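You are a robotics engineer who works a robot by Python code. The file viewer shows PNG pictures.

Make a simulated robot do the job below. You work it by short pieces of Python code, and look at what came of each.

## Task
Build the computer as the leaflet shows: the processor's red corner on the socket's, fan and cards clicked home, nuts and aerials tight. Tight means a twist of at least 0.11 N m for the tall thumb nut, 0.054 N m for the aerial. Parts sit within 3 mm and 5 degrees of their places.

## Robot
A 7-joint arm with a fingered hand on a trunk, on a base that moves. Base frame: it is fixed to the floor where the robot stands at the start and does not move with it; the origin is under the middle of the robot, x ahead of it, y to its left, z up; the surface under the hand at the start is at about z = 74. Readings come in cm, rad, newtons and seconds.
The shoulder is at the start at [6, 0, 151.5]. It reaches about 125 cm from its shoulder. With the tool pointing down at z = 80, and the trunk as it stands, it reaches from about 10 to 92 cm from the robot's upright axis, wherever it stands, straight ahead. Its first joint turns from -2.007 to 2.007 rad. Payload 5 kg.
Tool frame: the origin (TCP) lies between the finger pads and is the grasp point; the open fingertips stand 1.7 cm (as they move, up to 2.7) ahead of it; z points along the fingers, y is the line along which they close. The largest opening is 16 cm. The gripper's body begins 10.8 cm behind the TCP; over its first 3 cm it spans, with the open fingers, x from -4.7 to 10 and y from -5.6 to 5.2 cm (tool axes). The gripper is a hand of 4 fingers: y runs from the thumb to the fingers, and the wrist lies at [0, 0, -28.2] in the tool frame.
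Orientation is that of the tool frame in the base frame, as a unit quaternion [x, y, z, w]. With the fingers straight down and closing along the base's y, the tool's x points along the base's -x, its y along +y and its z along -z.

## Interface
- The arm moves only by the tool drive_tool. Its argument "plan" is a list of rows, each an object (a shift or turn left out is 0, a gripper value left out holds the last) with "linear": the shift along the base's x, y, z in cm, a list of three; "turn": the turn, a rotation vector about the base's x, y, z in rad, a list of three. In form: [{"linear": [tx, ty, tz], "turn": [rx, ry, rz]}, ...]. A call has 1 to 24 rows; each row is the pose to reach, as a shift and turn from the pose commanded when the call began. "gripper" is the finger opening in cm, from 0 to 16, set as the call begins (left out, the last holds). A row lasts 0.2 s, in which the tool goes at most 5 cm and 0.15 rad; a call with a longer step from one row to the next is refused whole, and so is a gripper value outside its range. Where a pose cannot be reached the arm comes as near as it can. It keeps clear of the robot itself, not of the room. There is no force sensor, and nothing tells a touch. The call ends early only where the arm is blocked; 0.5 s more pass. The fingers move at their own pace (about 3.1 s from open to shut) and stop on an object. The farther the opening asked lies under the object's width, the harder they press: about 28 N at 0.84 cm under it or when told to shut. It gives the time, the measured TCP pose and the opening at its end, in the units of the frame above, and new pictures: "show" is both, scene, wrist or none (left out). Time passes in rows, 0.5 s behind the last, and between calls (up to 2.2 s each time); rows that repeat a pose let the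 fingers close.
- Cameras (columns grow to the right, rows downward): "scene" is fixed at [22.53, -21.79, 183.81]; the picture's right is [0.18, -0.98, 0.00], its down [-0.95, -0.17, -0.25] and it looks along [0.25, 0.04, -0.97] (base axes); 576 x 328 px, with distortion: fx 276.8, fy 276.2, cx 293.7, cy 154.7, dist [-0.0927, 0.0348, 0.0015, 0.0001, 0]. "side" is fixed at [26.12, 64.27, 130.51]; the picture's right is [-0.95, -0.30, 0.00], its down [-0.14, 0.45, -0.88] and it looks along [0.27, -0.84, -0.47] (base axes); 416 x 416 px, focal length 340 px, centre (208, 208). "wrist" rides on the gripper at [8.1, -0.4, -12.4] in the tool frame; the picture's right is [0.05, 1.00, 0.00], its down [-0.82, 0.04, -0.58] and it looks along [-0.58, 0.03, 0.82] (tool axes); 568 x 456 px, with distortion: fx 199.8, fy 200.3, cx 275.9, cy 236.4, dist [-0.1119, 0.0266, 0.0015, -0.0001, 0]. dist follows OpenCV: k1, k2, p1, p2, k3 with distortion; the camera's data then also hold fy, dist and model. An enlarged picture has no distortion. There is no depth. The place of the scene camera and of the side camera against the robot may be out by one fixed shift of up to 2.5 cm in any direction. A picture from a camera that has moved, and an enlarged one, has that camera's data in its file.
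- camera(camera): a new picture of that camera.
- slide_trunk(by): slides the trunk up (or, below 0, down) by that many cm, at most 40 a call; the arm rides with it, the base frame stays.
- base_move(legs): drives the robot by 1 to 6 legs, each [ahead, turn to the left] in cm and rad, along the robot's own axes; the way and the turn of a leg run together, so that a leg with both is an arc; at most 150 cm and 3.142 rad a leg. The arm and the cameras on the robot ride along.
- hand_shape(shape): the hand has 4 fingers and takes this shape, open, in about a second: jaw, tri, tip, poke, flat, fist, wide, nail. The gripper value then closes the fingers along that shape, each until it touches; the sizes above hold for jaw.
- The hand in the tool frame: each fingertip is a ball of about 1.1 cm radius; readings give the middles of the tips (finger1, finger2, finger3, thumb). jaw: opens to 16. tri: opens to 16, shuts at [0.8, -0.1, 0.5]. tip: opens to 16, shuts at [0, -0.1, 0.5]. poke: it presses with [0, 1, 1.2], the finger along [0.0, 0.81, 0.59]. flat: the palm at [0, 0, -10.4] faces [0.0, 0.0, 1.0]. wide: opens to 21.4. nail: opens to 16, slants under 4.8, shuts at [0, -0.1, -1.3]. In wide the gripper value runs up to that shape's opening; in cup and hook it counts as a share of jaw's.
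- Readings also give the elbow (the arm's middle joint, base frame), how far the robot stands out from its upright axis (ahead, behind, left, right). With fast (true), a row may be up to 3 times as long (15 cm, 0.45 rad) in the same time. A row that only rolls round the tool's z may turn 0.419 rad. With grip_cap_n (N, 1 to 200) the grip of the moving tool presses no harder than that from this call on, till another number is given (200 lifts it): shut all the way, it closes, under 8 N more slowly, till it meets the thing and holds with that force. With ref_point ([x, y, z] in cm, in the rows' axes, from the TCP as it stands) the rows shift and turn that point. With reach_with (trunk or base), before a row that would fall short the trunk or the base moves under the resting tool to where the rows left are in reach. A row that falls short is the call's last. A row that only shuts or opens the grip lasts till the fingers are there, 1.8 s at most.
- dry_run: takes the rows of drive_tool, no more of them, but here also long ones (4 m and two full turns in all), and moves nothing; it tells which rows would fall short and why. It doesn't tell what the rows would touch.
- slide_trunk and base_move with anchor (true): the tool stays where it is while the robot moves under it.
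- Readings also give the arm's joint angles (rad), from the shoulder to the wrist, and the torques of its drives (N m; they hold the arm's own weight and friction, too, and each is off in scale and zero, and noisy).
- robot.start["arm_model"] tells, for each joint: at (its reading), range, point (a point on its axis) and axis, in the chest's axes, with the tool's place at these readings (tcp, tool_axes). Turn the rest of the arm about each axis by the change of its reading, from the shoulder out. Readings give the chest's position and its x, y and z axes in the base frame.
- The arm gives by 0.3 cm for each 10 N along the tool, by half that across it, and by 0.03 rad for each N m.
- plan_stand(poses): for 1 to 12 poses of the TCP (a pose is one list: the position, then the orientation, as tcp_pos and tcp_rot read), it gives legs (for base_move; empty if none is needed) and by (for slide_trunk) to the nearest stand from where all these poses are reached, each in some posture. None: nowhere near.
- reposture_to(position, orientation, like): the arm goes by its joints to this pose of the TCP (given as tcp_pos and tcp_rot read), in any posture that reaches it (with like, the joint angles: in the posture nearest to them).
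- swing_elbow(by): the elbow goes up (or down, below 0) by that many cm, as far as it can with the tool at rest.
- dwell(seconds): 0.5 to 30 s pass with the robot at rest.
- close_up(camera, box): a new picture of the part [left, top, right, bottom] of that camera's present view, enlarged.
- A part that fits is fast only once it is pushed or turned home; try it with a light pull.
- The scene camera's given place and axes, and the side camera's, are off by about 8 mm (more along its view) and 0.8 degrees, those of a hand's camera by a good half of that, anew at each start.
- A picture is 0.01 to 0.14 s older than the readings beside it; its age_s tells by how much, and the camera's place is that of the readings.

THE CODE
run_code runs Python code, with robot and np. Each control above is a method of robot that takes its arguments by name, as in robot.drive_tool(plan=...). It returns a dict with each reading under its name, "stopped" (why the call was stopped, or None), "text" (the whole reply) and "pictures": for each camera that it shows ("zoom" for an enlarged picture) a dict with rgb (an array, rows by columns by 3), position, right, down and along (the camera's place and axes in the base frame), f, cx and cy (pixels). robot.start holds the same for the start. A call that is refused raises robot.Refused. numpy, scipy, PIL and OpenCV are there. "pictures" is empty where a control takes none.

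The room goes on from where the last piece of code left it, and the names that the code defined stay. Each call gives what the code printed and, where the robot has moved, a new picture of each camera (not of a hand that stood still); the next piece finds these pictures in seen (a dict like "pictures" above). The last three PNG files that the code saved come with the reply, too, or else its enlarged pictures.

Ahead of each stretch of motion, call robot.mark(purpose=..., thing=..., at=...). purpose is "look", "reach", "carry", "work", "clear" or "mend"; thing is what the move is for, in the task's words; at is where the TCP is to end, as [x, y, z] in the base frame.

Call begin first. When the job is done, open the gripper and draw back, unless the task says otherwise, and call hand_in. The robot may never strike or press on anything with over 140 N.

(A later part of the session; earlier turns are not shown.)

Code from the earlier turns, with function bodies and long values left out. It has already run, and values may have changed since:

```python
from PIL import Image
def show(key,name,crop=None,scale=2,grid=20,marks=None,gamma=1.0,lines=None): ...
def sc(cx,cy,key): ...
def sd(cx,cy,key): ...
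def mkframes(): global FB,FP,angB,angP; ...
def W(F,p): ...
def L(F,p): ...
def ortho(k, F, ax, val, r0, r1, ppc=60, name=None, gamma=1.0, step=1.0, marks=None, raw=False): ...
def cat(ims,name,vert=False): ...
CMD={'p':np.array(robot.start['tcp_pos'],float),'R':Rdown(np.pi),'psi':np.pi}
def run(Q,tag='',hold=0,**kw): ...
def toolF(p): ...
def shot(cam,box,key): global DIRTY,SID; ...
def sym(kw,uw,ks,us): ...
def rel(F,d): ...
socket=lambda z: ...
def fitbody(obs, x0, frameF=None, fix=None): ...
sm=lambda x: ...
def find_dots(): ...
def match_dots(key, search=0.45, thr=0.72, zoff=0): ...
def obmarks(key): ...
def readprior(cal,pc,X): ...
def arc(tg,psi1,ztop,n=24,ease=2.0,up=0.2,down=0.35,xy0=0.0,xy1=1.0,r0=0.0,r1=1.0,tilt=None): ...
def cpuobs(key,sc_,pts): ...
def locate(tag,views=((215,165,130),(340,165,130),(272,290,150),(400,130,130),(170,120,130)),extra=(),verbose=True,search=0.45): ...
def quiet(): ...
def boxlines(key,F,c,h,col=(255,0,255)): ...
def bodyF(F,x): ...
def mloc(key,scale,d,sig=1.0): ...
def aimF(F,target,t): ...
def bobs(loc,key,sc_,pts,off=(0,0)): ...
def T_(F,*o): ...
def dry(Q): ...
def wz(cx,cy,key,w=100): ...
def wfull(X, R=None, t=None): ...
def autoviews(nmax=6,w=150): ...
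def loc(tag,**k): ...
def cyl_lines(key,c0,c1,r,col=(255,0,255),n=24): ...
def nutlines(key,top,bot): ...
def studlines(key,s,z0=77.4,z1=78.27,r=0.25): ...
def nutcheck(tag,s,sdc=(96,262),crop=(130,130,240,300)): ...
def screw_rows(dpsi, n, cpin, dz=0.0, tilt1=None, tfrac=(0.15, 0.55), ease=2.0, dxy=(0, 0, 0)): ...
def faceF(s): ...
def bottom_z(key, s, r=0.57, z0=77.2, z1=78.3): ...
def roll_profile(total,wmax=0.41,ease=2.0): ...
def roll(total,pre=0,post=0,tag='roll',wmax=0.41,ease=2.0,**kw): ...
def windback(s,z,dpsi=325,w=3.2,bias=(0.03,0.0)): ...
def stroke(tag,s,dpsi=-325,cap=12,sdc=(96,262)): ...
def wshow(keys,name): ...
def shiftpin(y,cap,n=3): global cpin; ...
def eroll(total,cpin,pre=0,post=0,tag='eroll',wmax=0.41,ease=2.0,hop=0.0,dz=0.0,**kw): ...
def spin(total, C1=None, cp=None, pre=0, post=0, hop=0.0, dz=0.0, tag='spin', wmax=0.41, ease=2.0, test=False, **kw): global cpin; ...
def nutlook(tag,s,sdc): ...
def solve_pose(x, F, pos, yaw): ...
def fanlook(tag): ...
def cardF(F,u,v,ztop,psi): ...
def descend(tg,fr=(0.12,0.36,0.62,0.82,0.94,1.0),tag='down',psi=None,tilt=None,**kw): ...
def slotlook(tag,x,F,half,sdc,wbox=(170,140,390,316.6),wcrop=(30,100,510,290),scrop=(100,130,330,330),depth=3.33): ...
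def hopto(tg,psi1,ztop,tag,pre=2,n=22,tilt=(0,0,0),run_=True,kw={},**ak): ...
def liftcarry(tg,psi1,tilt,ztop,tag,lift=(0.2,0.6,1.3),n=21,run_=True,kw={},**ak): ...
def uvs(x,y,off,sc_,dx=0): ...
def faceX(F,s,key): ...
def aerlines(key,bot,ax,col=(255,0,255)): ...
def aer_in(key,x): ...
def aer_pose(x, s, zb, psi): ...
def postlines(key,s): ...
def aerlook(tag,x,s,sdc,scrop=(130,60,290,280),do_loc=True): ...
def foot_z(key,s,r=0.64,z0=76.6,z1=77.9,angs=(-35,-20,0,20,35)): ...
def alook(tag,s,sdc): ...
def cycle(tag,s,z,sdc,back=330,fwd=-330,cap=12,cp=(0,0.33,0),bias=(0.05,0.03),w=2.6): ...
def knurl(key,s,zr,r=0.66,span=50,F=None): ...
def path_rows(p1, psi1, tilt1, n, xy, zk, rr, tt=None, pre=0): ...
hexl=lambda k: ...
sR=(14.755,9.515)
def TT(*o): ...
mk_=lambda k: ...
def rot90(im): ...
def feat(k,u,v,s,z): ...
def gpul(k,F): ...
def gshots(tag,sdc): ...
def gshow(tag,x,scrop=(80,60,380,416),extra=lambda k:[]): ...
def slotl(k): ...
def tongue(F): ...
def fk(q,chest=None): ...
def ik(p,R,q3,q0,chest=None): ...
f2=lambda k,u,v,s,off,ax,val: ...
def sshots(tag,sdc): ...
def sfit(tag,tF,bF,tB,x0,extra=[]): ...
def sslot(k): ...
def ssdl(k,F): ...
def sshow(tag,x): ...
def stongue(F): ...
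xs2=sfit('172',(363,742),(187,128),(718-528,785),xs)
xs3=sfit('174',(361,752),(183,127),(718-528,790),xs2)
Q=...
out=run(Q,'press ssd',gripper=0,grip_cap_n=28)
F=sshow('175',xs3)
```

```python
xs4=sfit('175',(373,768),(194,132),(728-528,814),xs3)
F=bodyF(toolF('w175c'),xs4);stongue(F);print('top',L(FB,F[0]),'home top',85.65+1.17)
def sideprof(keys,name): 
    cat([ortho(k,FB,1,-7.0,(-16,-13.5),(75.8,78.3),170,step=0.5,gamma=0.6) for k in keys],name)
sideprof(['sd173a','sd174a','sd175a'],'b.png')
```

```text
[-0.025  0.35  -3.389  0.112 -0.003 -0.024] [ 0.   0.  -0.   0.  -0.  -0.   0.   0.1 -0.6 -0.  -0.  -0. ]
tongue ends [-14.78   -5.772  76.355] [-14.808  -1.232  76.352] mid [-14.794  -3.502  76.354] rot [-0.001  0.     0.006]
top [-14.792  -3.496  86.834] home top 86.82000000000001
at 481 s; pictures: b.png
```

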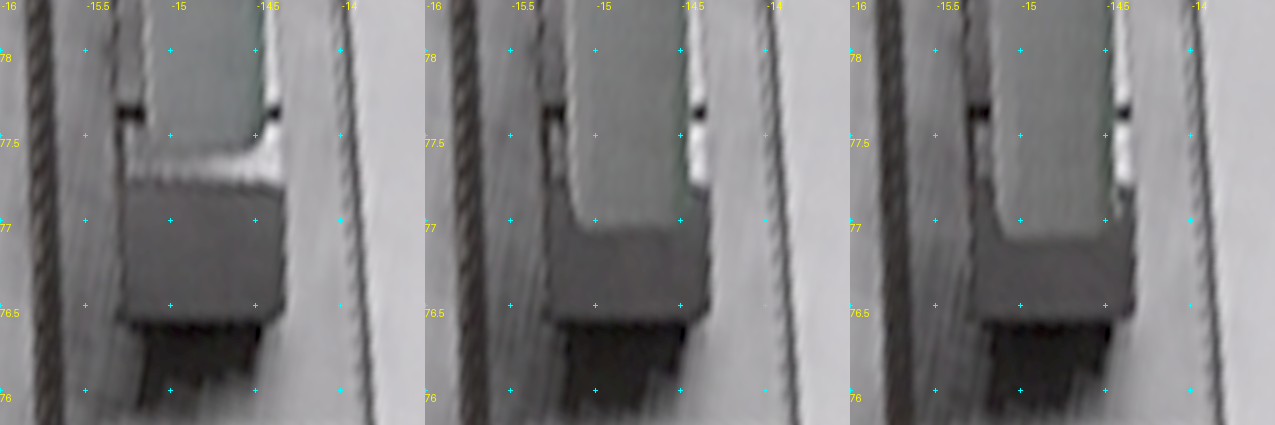

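```python
Q=np.array([np.r_[rel(FB,np.array([0.0,0.0,1.08])*f),CMD['psi'],CMD['tilt']] for f in (0.5,1)])
run(Q,'unload')
Q=np.array([np.r_[rel(FB,np.array([0.0,0.0,0.9])*f),CMD['psi'],CMD['tilt']] for f in (0,0,0,0.25,0.65,1)])
run(Q,'pull ssd',gripper=0,grip_cap_n=5)
R,t=loc('w176');sshots('176',(75,270))
F=sshow('176',xs4)
sideprof(['sd174a','sd175a','sd176a'],'b.png')
```

```text
t 481.6 stop None tcp [77.55, 12.96, 83.52] err [0.167 0.131 0.211] rot err [ 0.003 -0.004  0.006] psi 134.9 gap 0.41
  tips [[2.98, 0.92, 0.6], [0.05, 1.01, 0.59], [-3.02, 1.12, 0.65], [0.0, -1.41, 0.34]] 
  q [-0.62, 1.632, -0.723, 1.33, -1.583, -0.737, 1.569] tau [-0.68, -50.67, -5.44, -0.91, 0.43, 0.39, -0.14] chest [-0.09, 0.03, 151.4]
t 483.3 stop None tcp [77.51, 12.89, 84.16] err [ 0.127  0.061 -0.049] rot err [ 0.001 -0.001  0.006] psi 134.9 gap 0.39
  tips [[3.03, 1.04, 0.67], [-0.08, 1.04, 0.67], [-2.98, 1.18, 0.64], [0.02, -1.58, 0.44]] 
  q [-0.632, 1.639, -0.742, 1.333, -1.567, -0.75, 1.569] tau [0.25, -56.7, -6.75, 0.97, 0.09, -0.05, -0.13] chest [-0.03, -0.07, 152.03]
locate 29 dots rms 1.02 B: [-14.856  -3.512  84.124] true-cmd [-0.055 -0.057 -0.085] rot(B axes, mrad) [-2.   3.4  5.2] corr [-0.07  -0.035 -0.096  0.     0.    -0.001]
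at 483 s; pictures: scene, wrist, side, a.png, b.png
```

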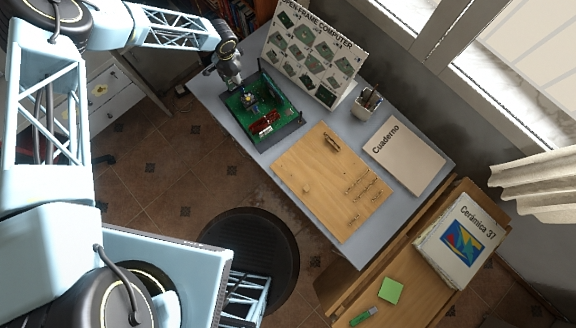

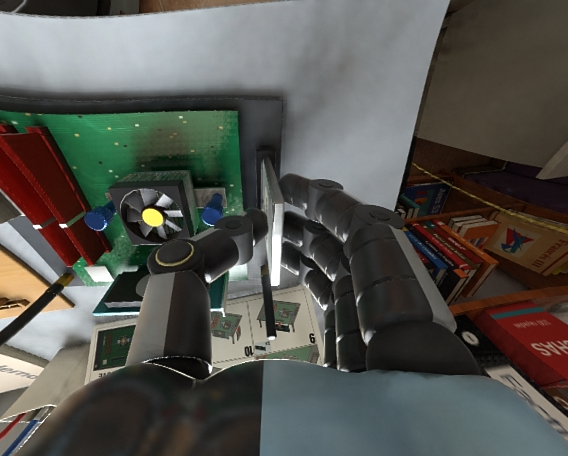

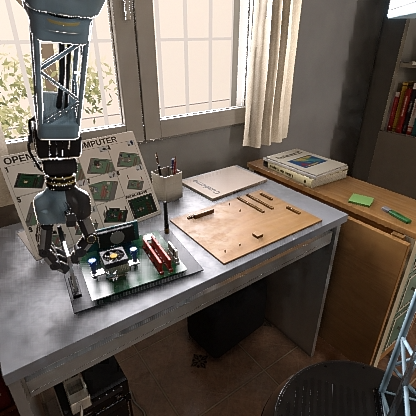

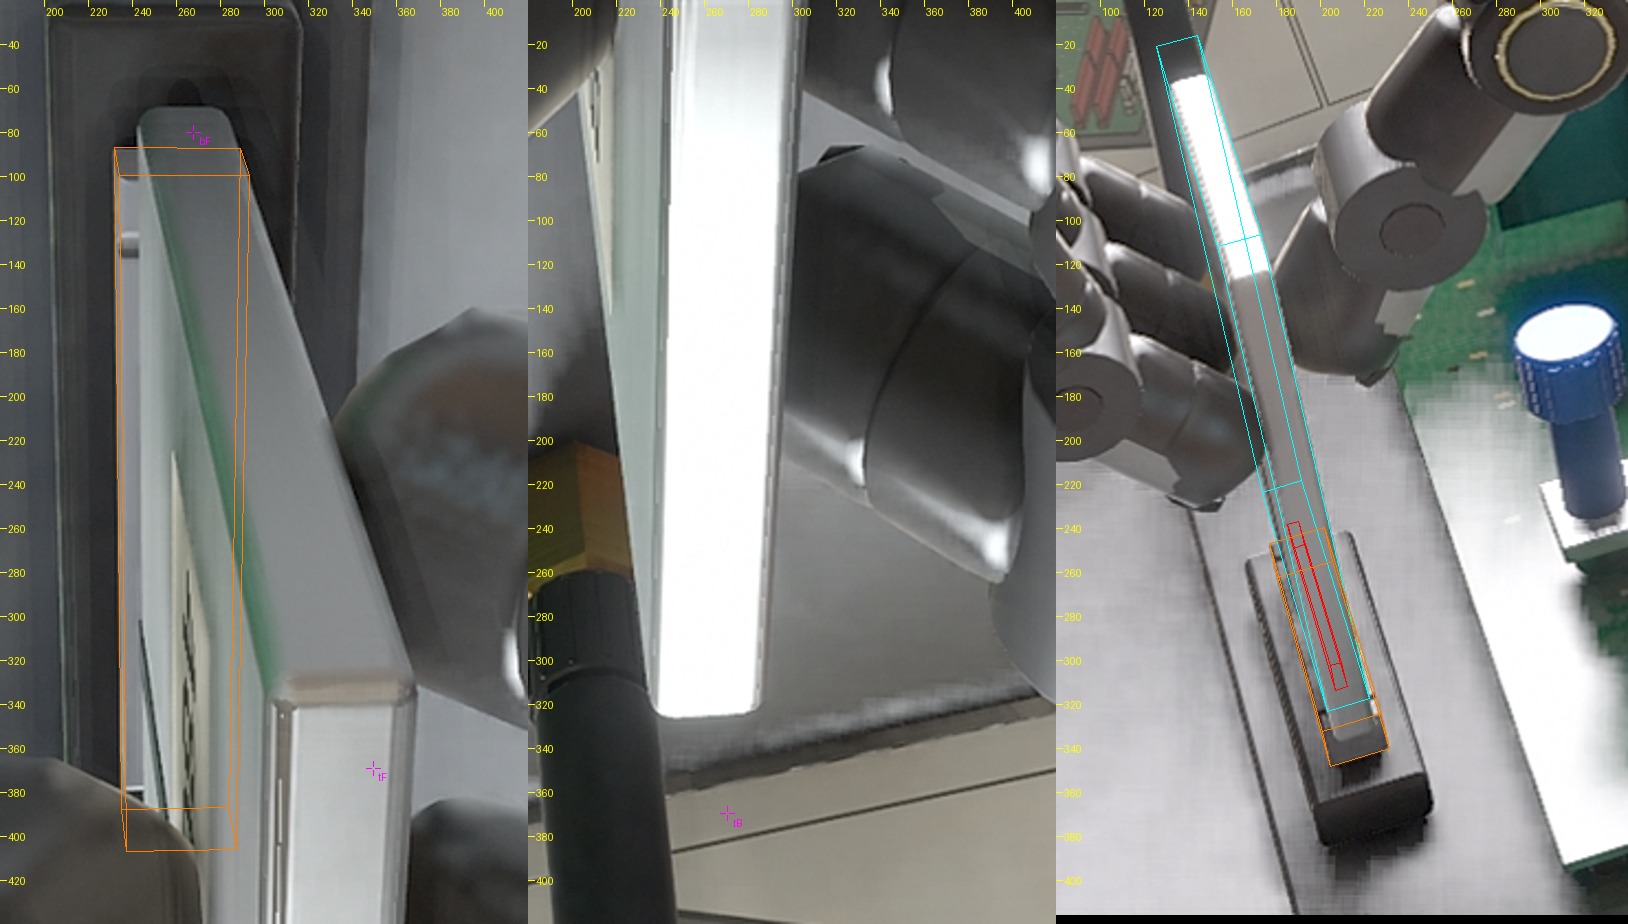

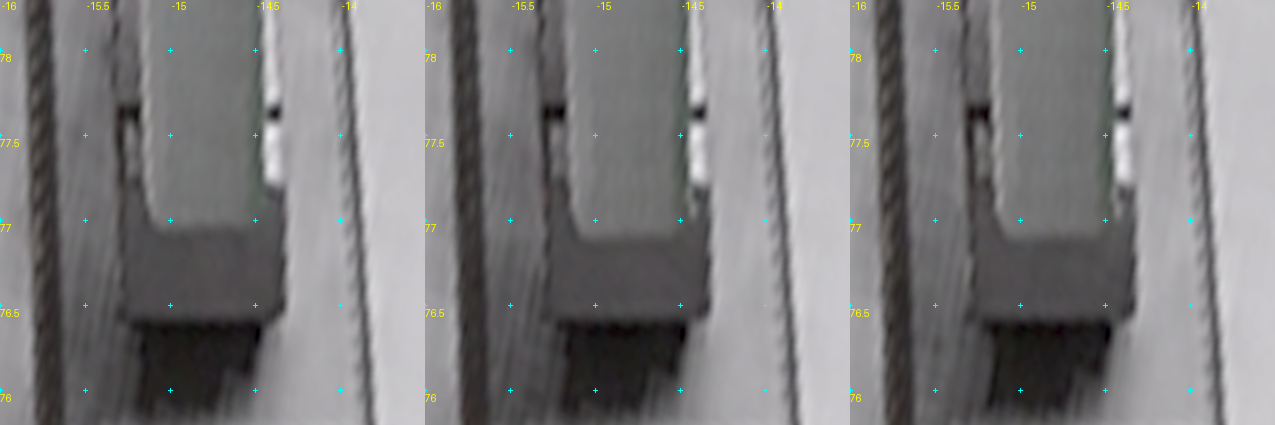

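```python
tg=W(FB,[-16.0,-17.0,100.0])
Q=path_rows(tg,CMD['psi'],[0,0,0],14,(5,14),[(12,100.0),(14,100.0)],(5,14),pre=2)
print(np.round(L(FB,Q[:,:3]),1));assert dry(Q)
robot.mark(purpose='clear',thing='SSD',at=[float(x) for x in tg])
out=run(Q,'draw back',gripper=12,grip_cap_n=200);print([s for s in out['text'].split('\n') if 'reach' in s])
shot('side',[50,190,210,350],'sdF');shot('scene',[210,62,330,130+20],'scF');shot('side',[0,120,170,290],'sdL');shot('scene',[262,0,372,112],'scL')
cat([show('sdF',None,scale=2.4,gamma=0.75,grid=0),show('scF',None,scale=1.7,gamma=0.75,grid=0)],'a.png')
```

```text
16 rows; max step 2.79 cm 0.015 rad
[[-14.8  -3.5  84.2]
 [-14.8  -3.5  84.2]
 [-14.8  -3.5  84.5]
 [-14.8  -3.5  85.4]
 [-14.8  -3.5  86.7]
 [-14.8  -3.5  88.3]
 [-14.8  -3.5  90.1]
 [-14.9  -4.   92.1]
 [-15.   -5.1  94.1]
 [-15.1  -6.8  95.9]
 [-15.3  -9.1  97.5]
 [-15.5 -11.4  98.8]
 [-15.7 -13.6  99.7]
 [-15.9 -15.3 100. ]
 [-16.  -16.4 100. ]
 [-16.  -17.  100. ]]
every row is in reach
t 489.6 stop None tcp [68.58, 23.0, 99.95] err [ 0.162 -0.053 -0.05 ] rot err [0.003 0.001 0.001] psi 134.9 gap 11.8
  tips [[3.0, 7.08, 0.63], [0.0, 7.09, 0.65], [-2.97, 6.95, 0.61], [0.04, -7.34, 0.39]] 
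  q [-0.941, 1.368, -0.822, 1.672, -1.751, -0.822, 1.773] tau [-0.87, -47.1, -8.52, 0.38, -0.14, -0.19, -0.2] chest [-0.06, -0.09, 152.03]
[]
at 490 s; pictures: scene, wrist, side, a.png
```

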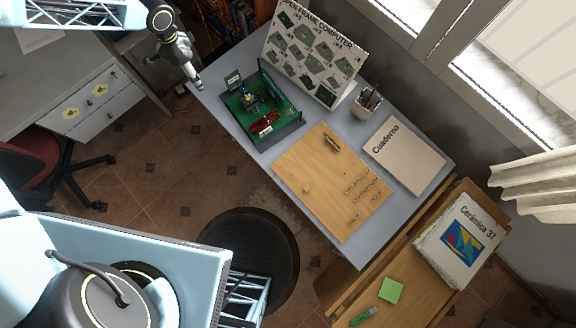

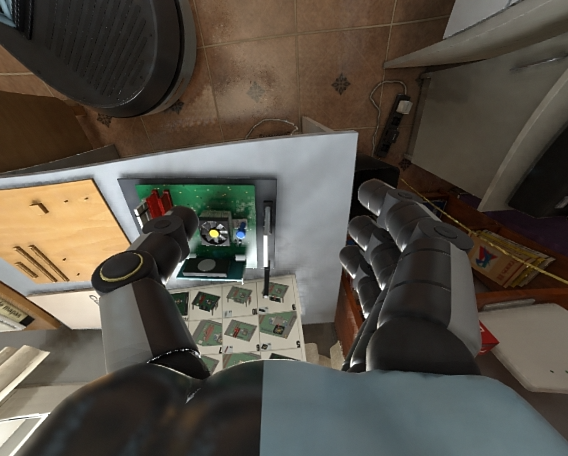

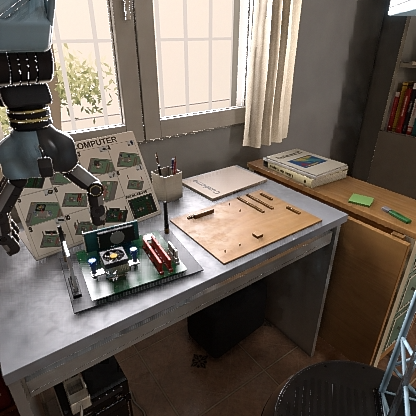

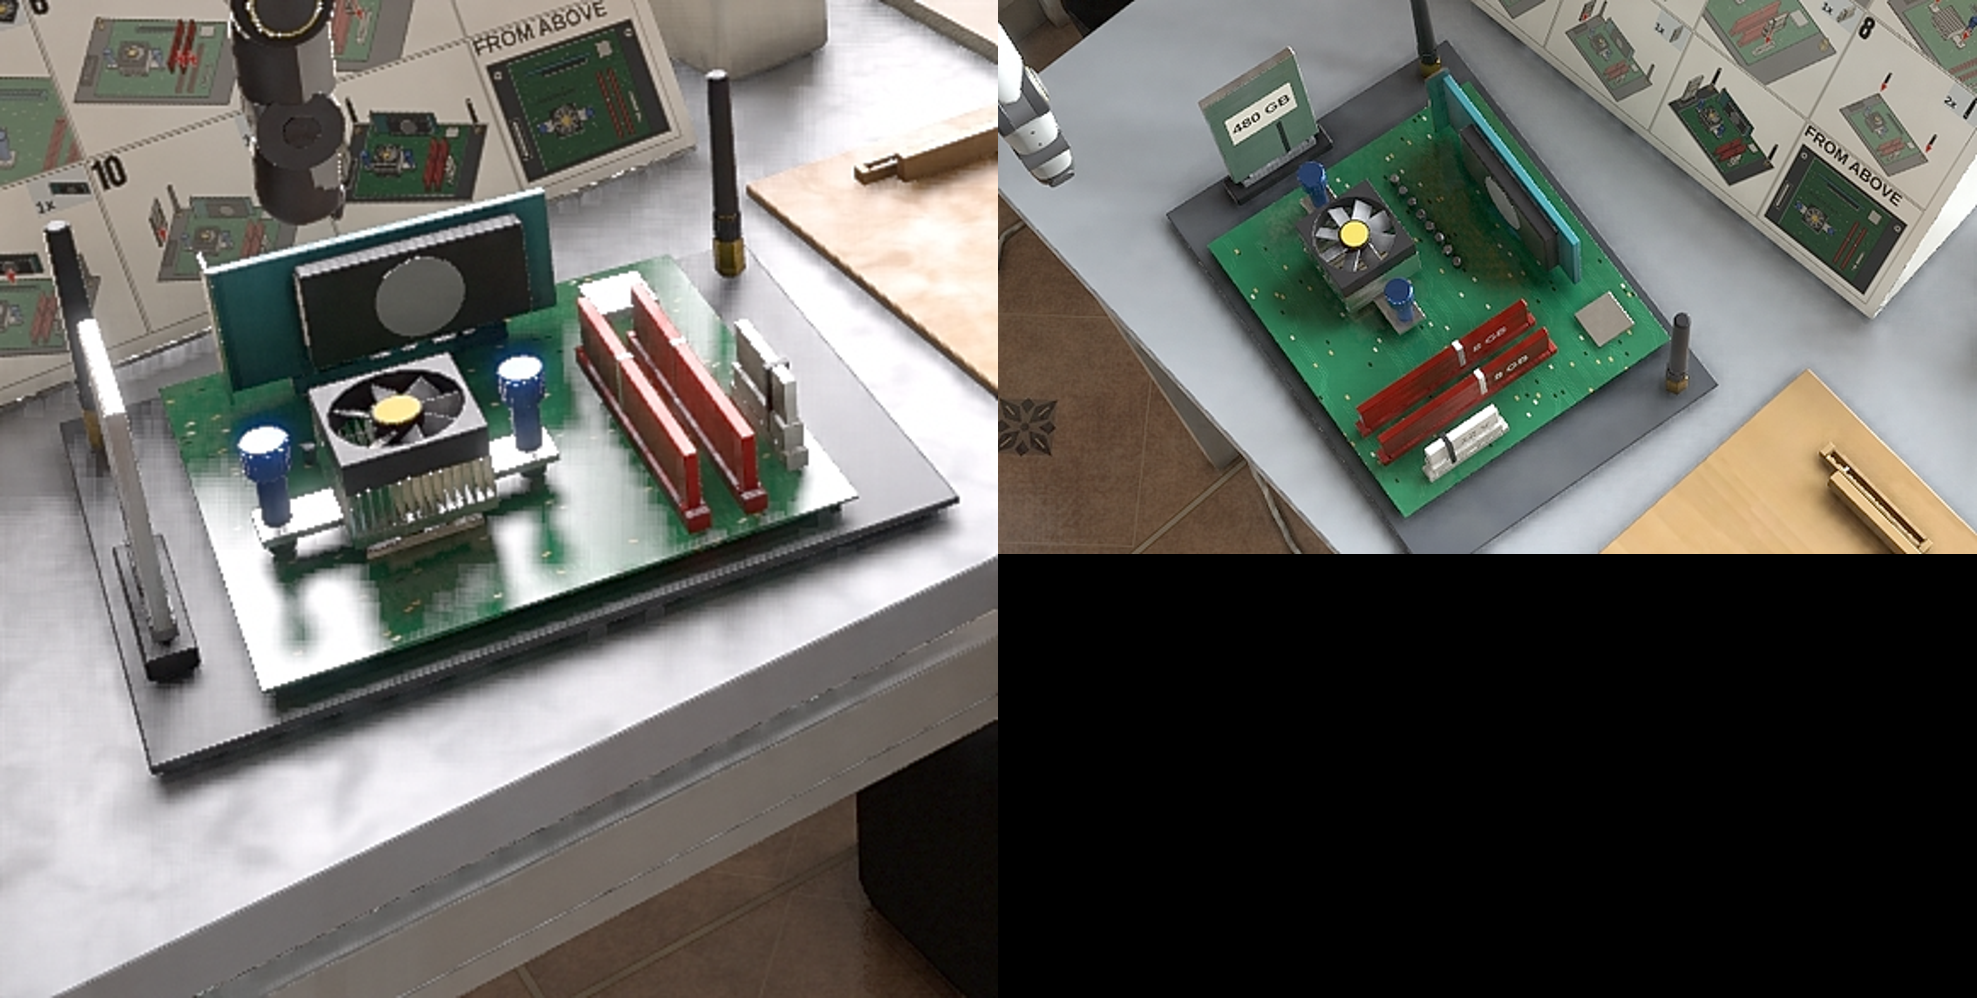

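```python
sd(167,226,'sdR');print('right aerial',knurl('sdR',sR,(77.4,78.2)),foot_z('sdR',sR))
sd(75,270,'sdS');sd(130,207,'sdLf');sc(315,85,'scLf');sc(340,185,'scP')
a0=robot.start['pictures']['scene']['rgb'];a1=robot.camera(camera='scene')['pictures']['scene']['rgb']
b0=robot.start['pictures']['side']['rgb'];b1=robot.camera(camera='side')['pictures']['side']['rgb']
up=lambda a,c,s:Image.fromarray(a).crop(c).resize((int((c[2]-c[0])*s),int((c[3]-c[1])*s)),Image.BICUBIC)
cat([cat([up(a0,(180,0,520,328),2.4),up(a1,(180,0,520,328),2.4)],None),cat([up(b0,(0,120,416,330),1.96),up(b1,(0,120,416,330),1.96)],None)],'a.png',vert=True)
cat([show('sdLf',None,scale=2.2,gamma=0.75,grid=0),show('scLf',None,scale=1.6,gamma=0.75,grid=0)],'b.png')
sideprof(['sd175a','sdS'],'c.png')
```

```text
right aerial (11.9, np.float64(0.27)) 77.02
at 490 s; pictures: a.png, b.png, c.png
```

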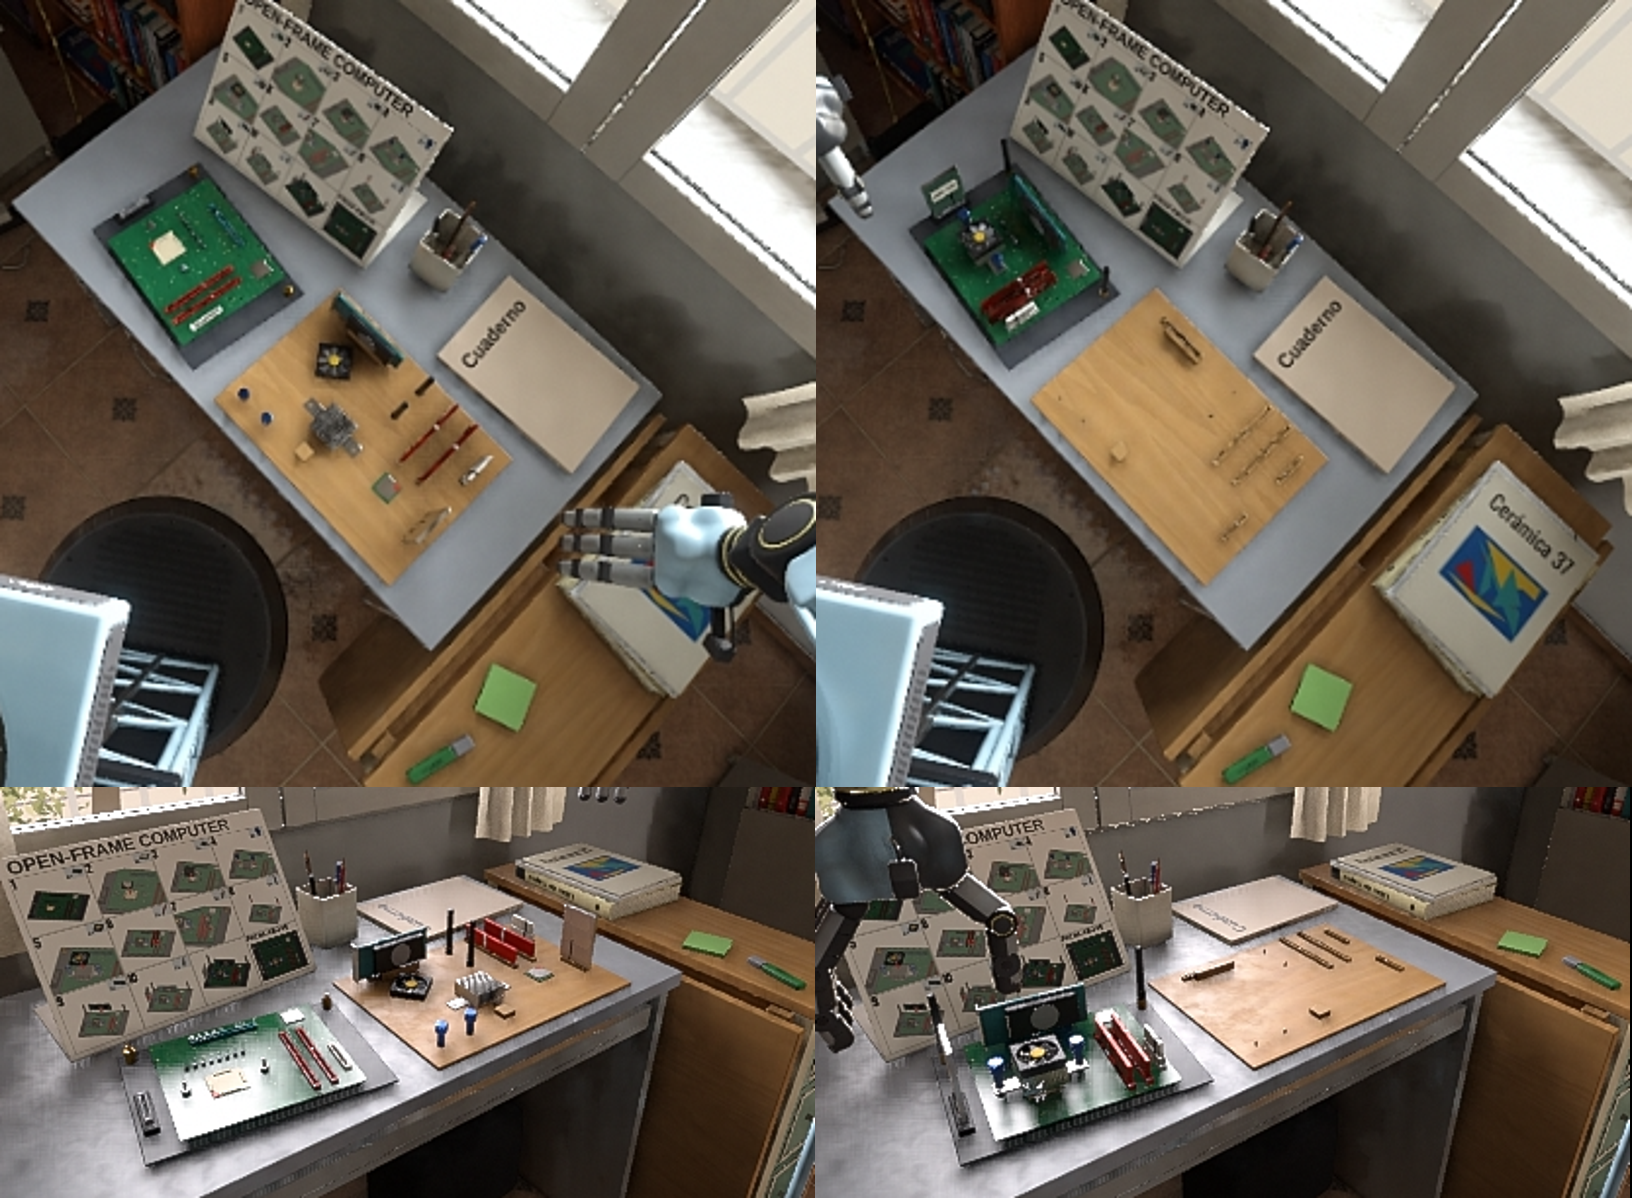

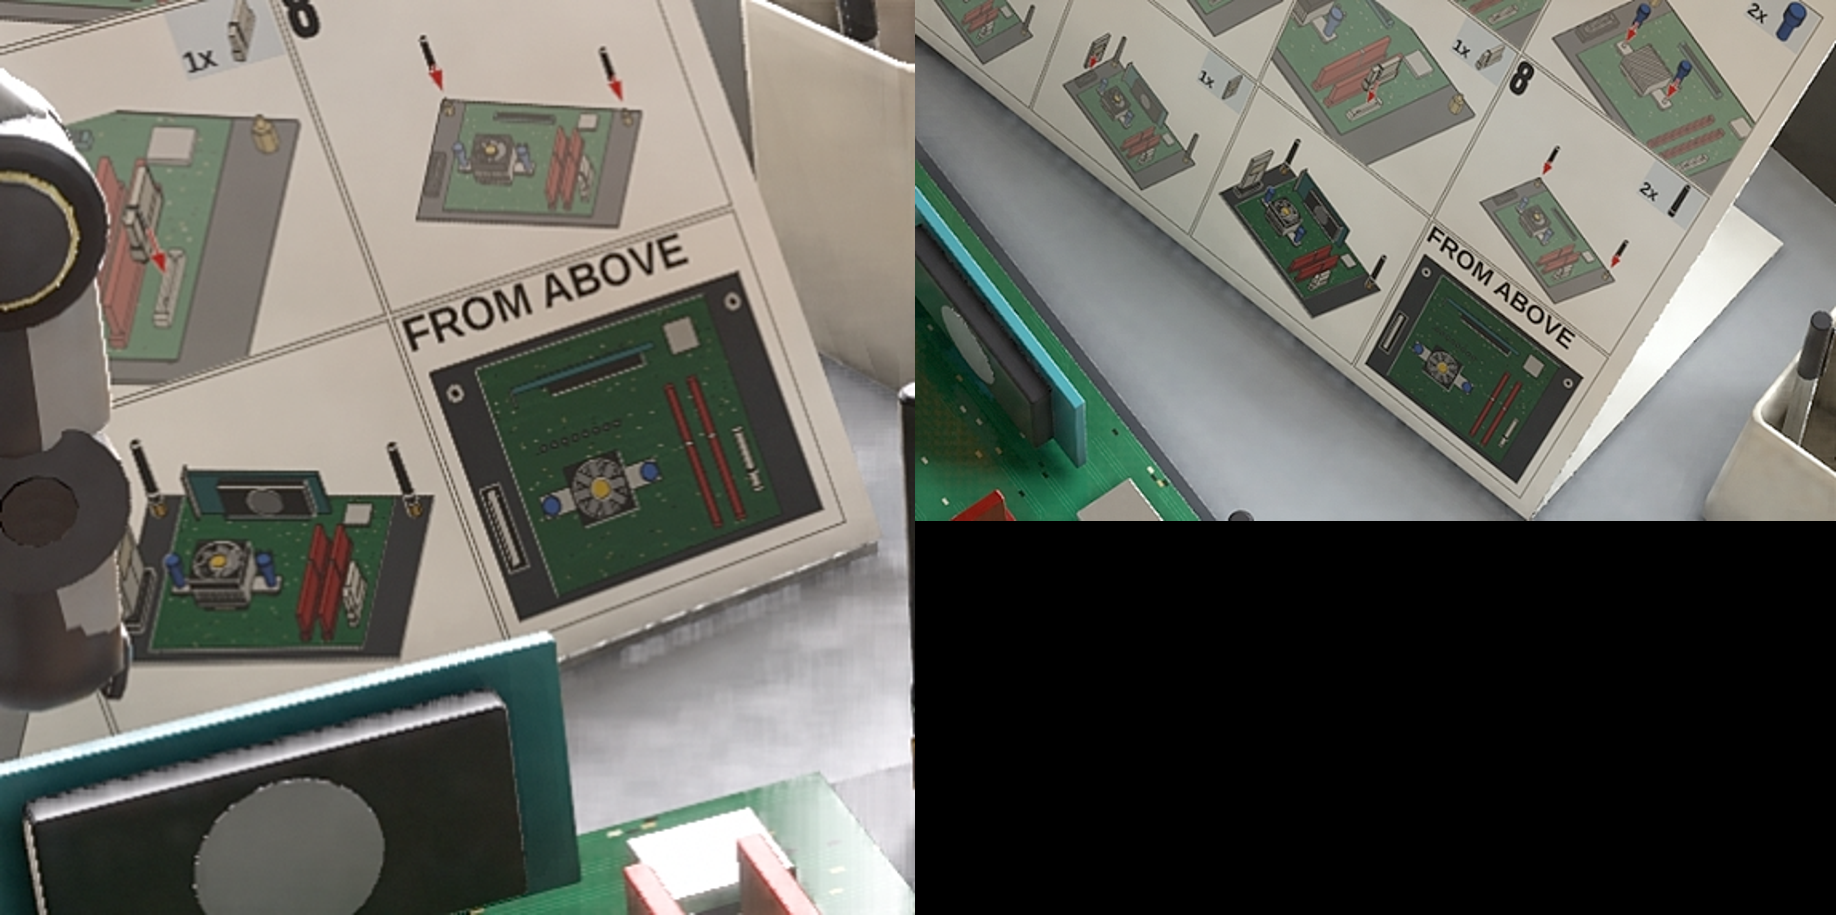

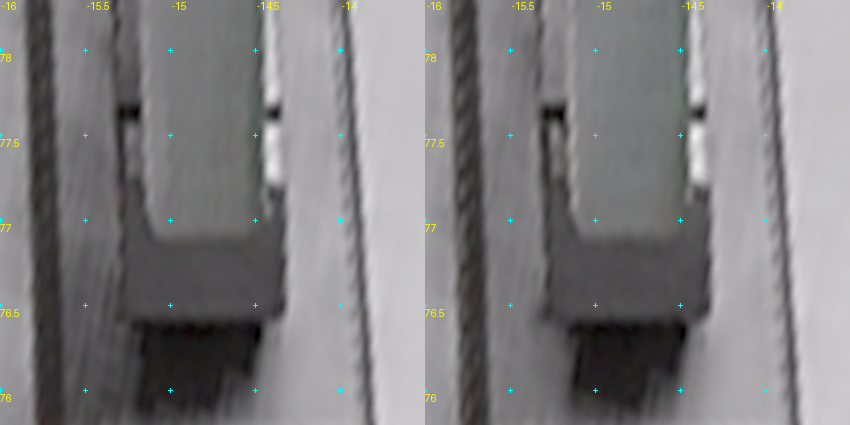

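Request:
hand_in()

```text
Handed in.
```

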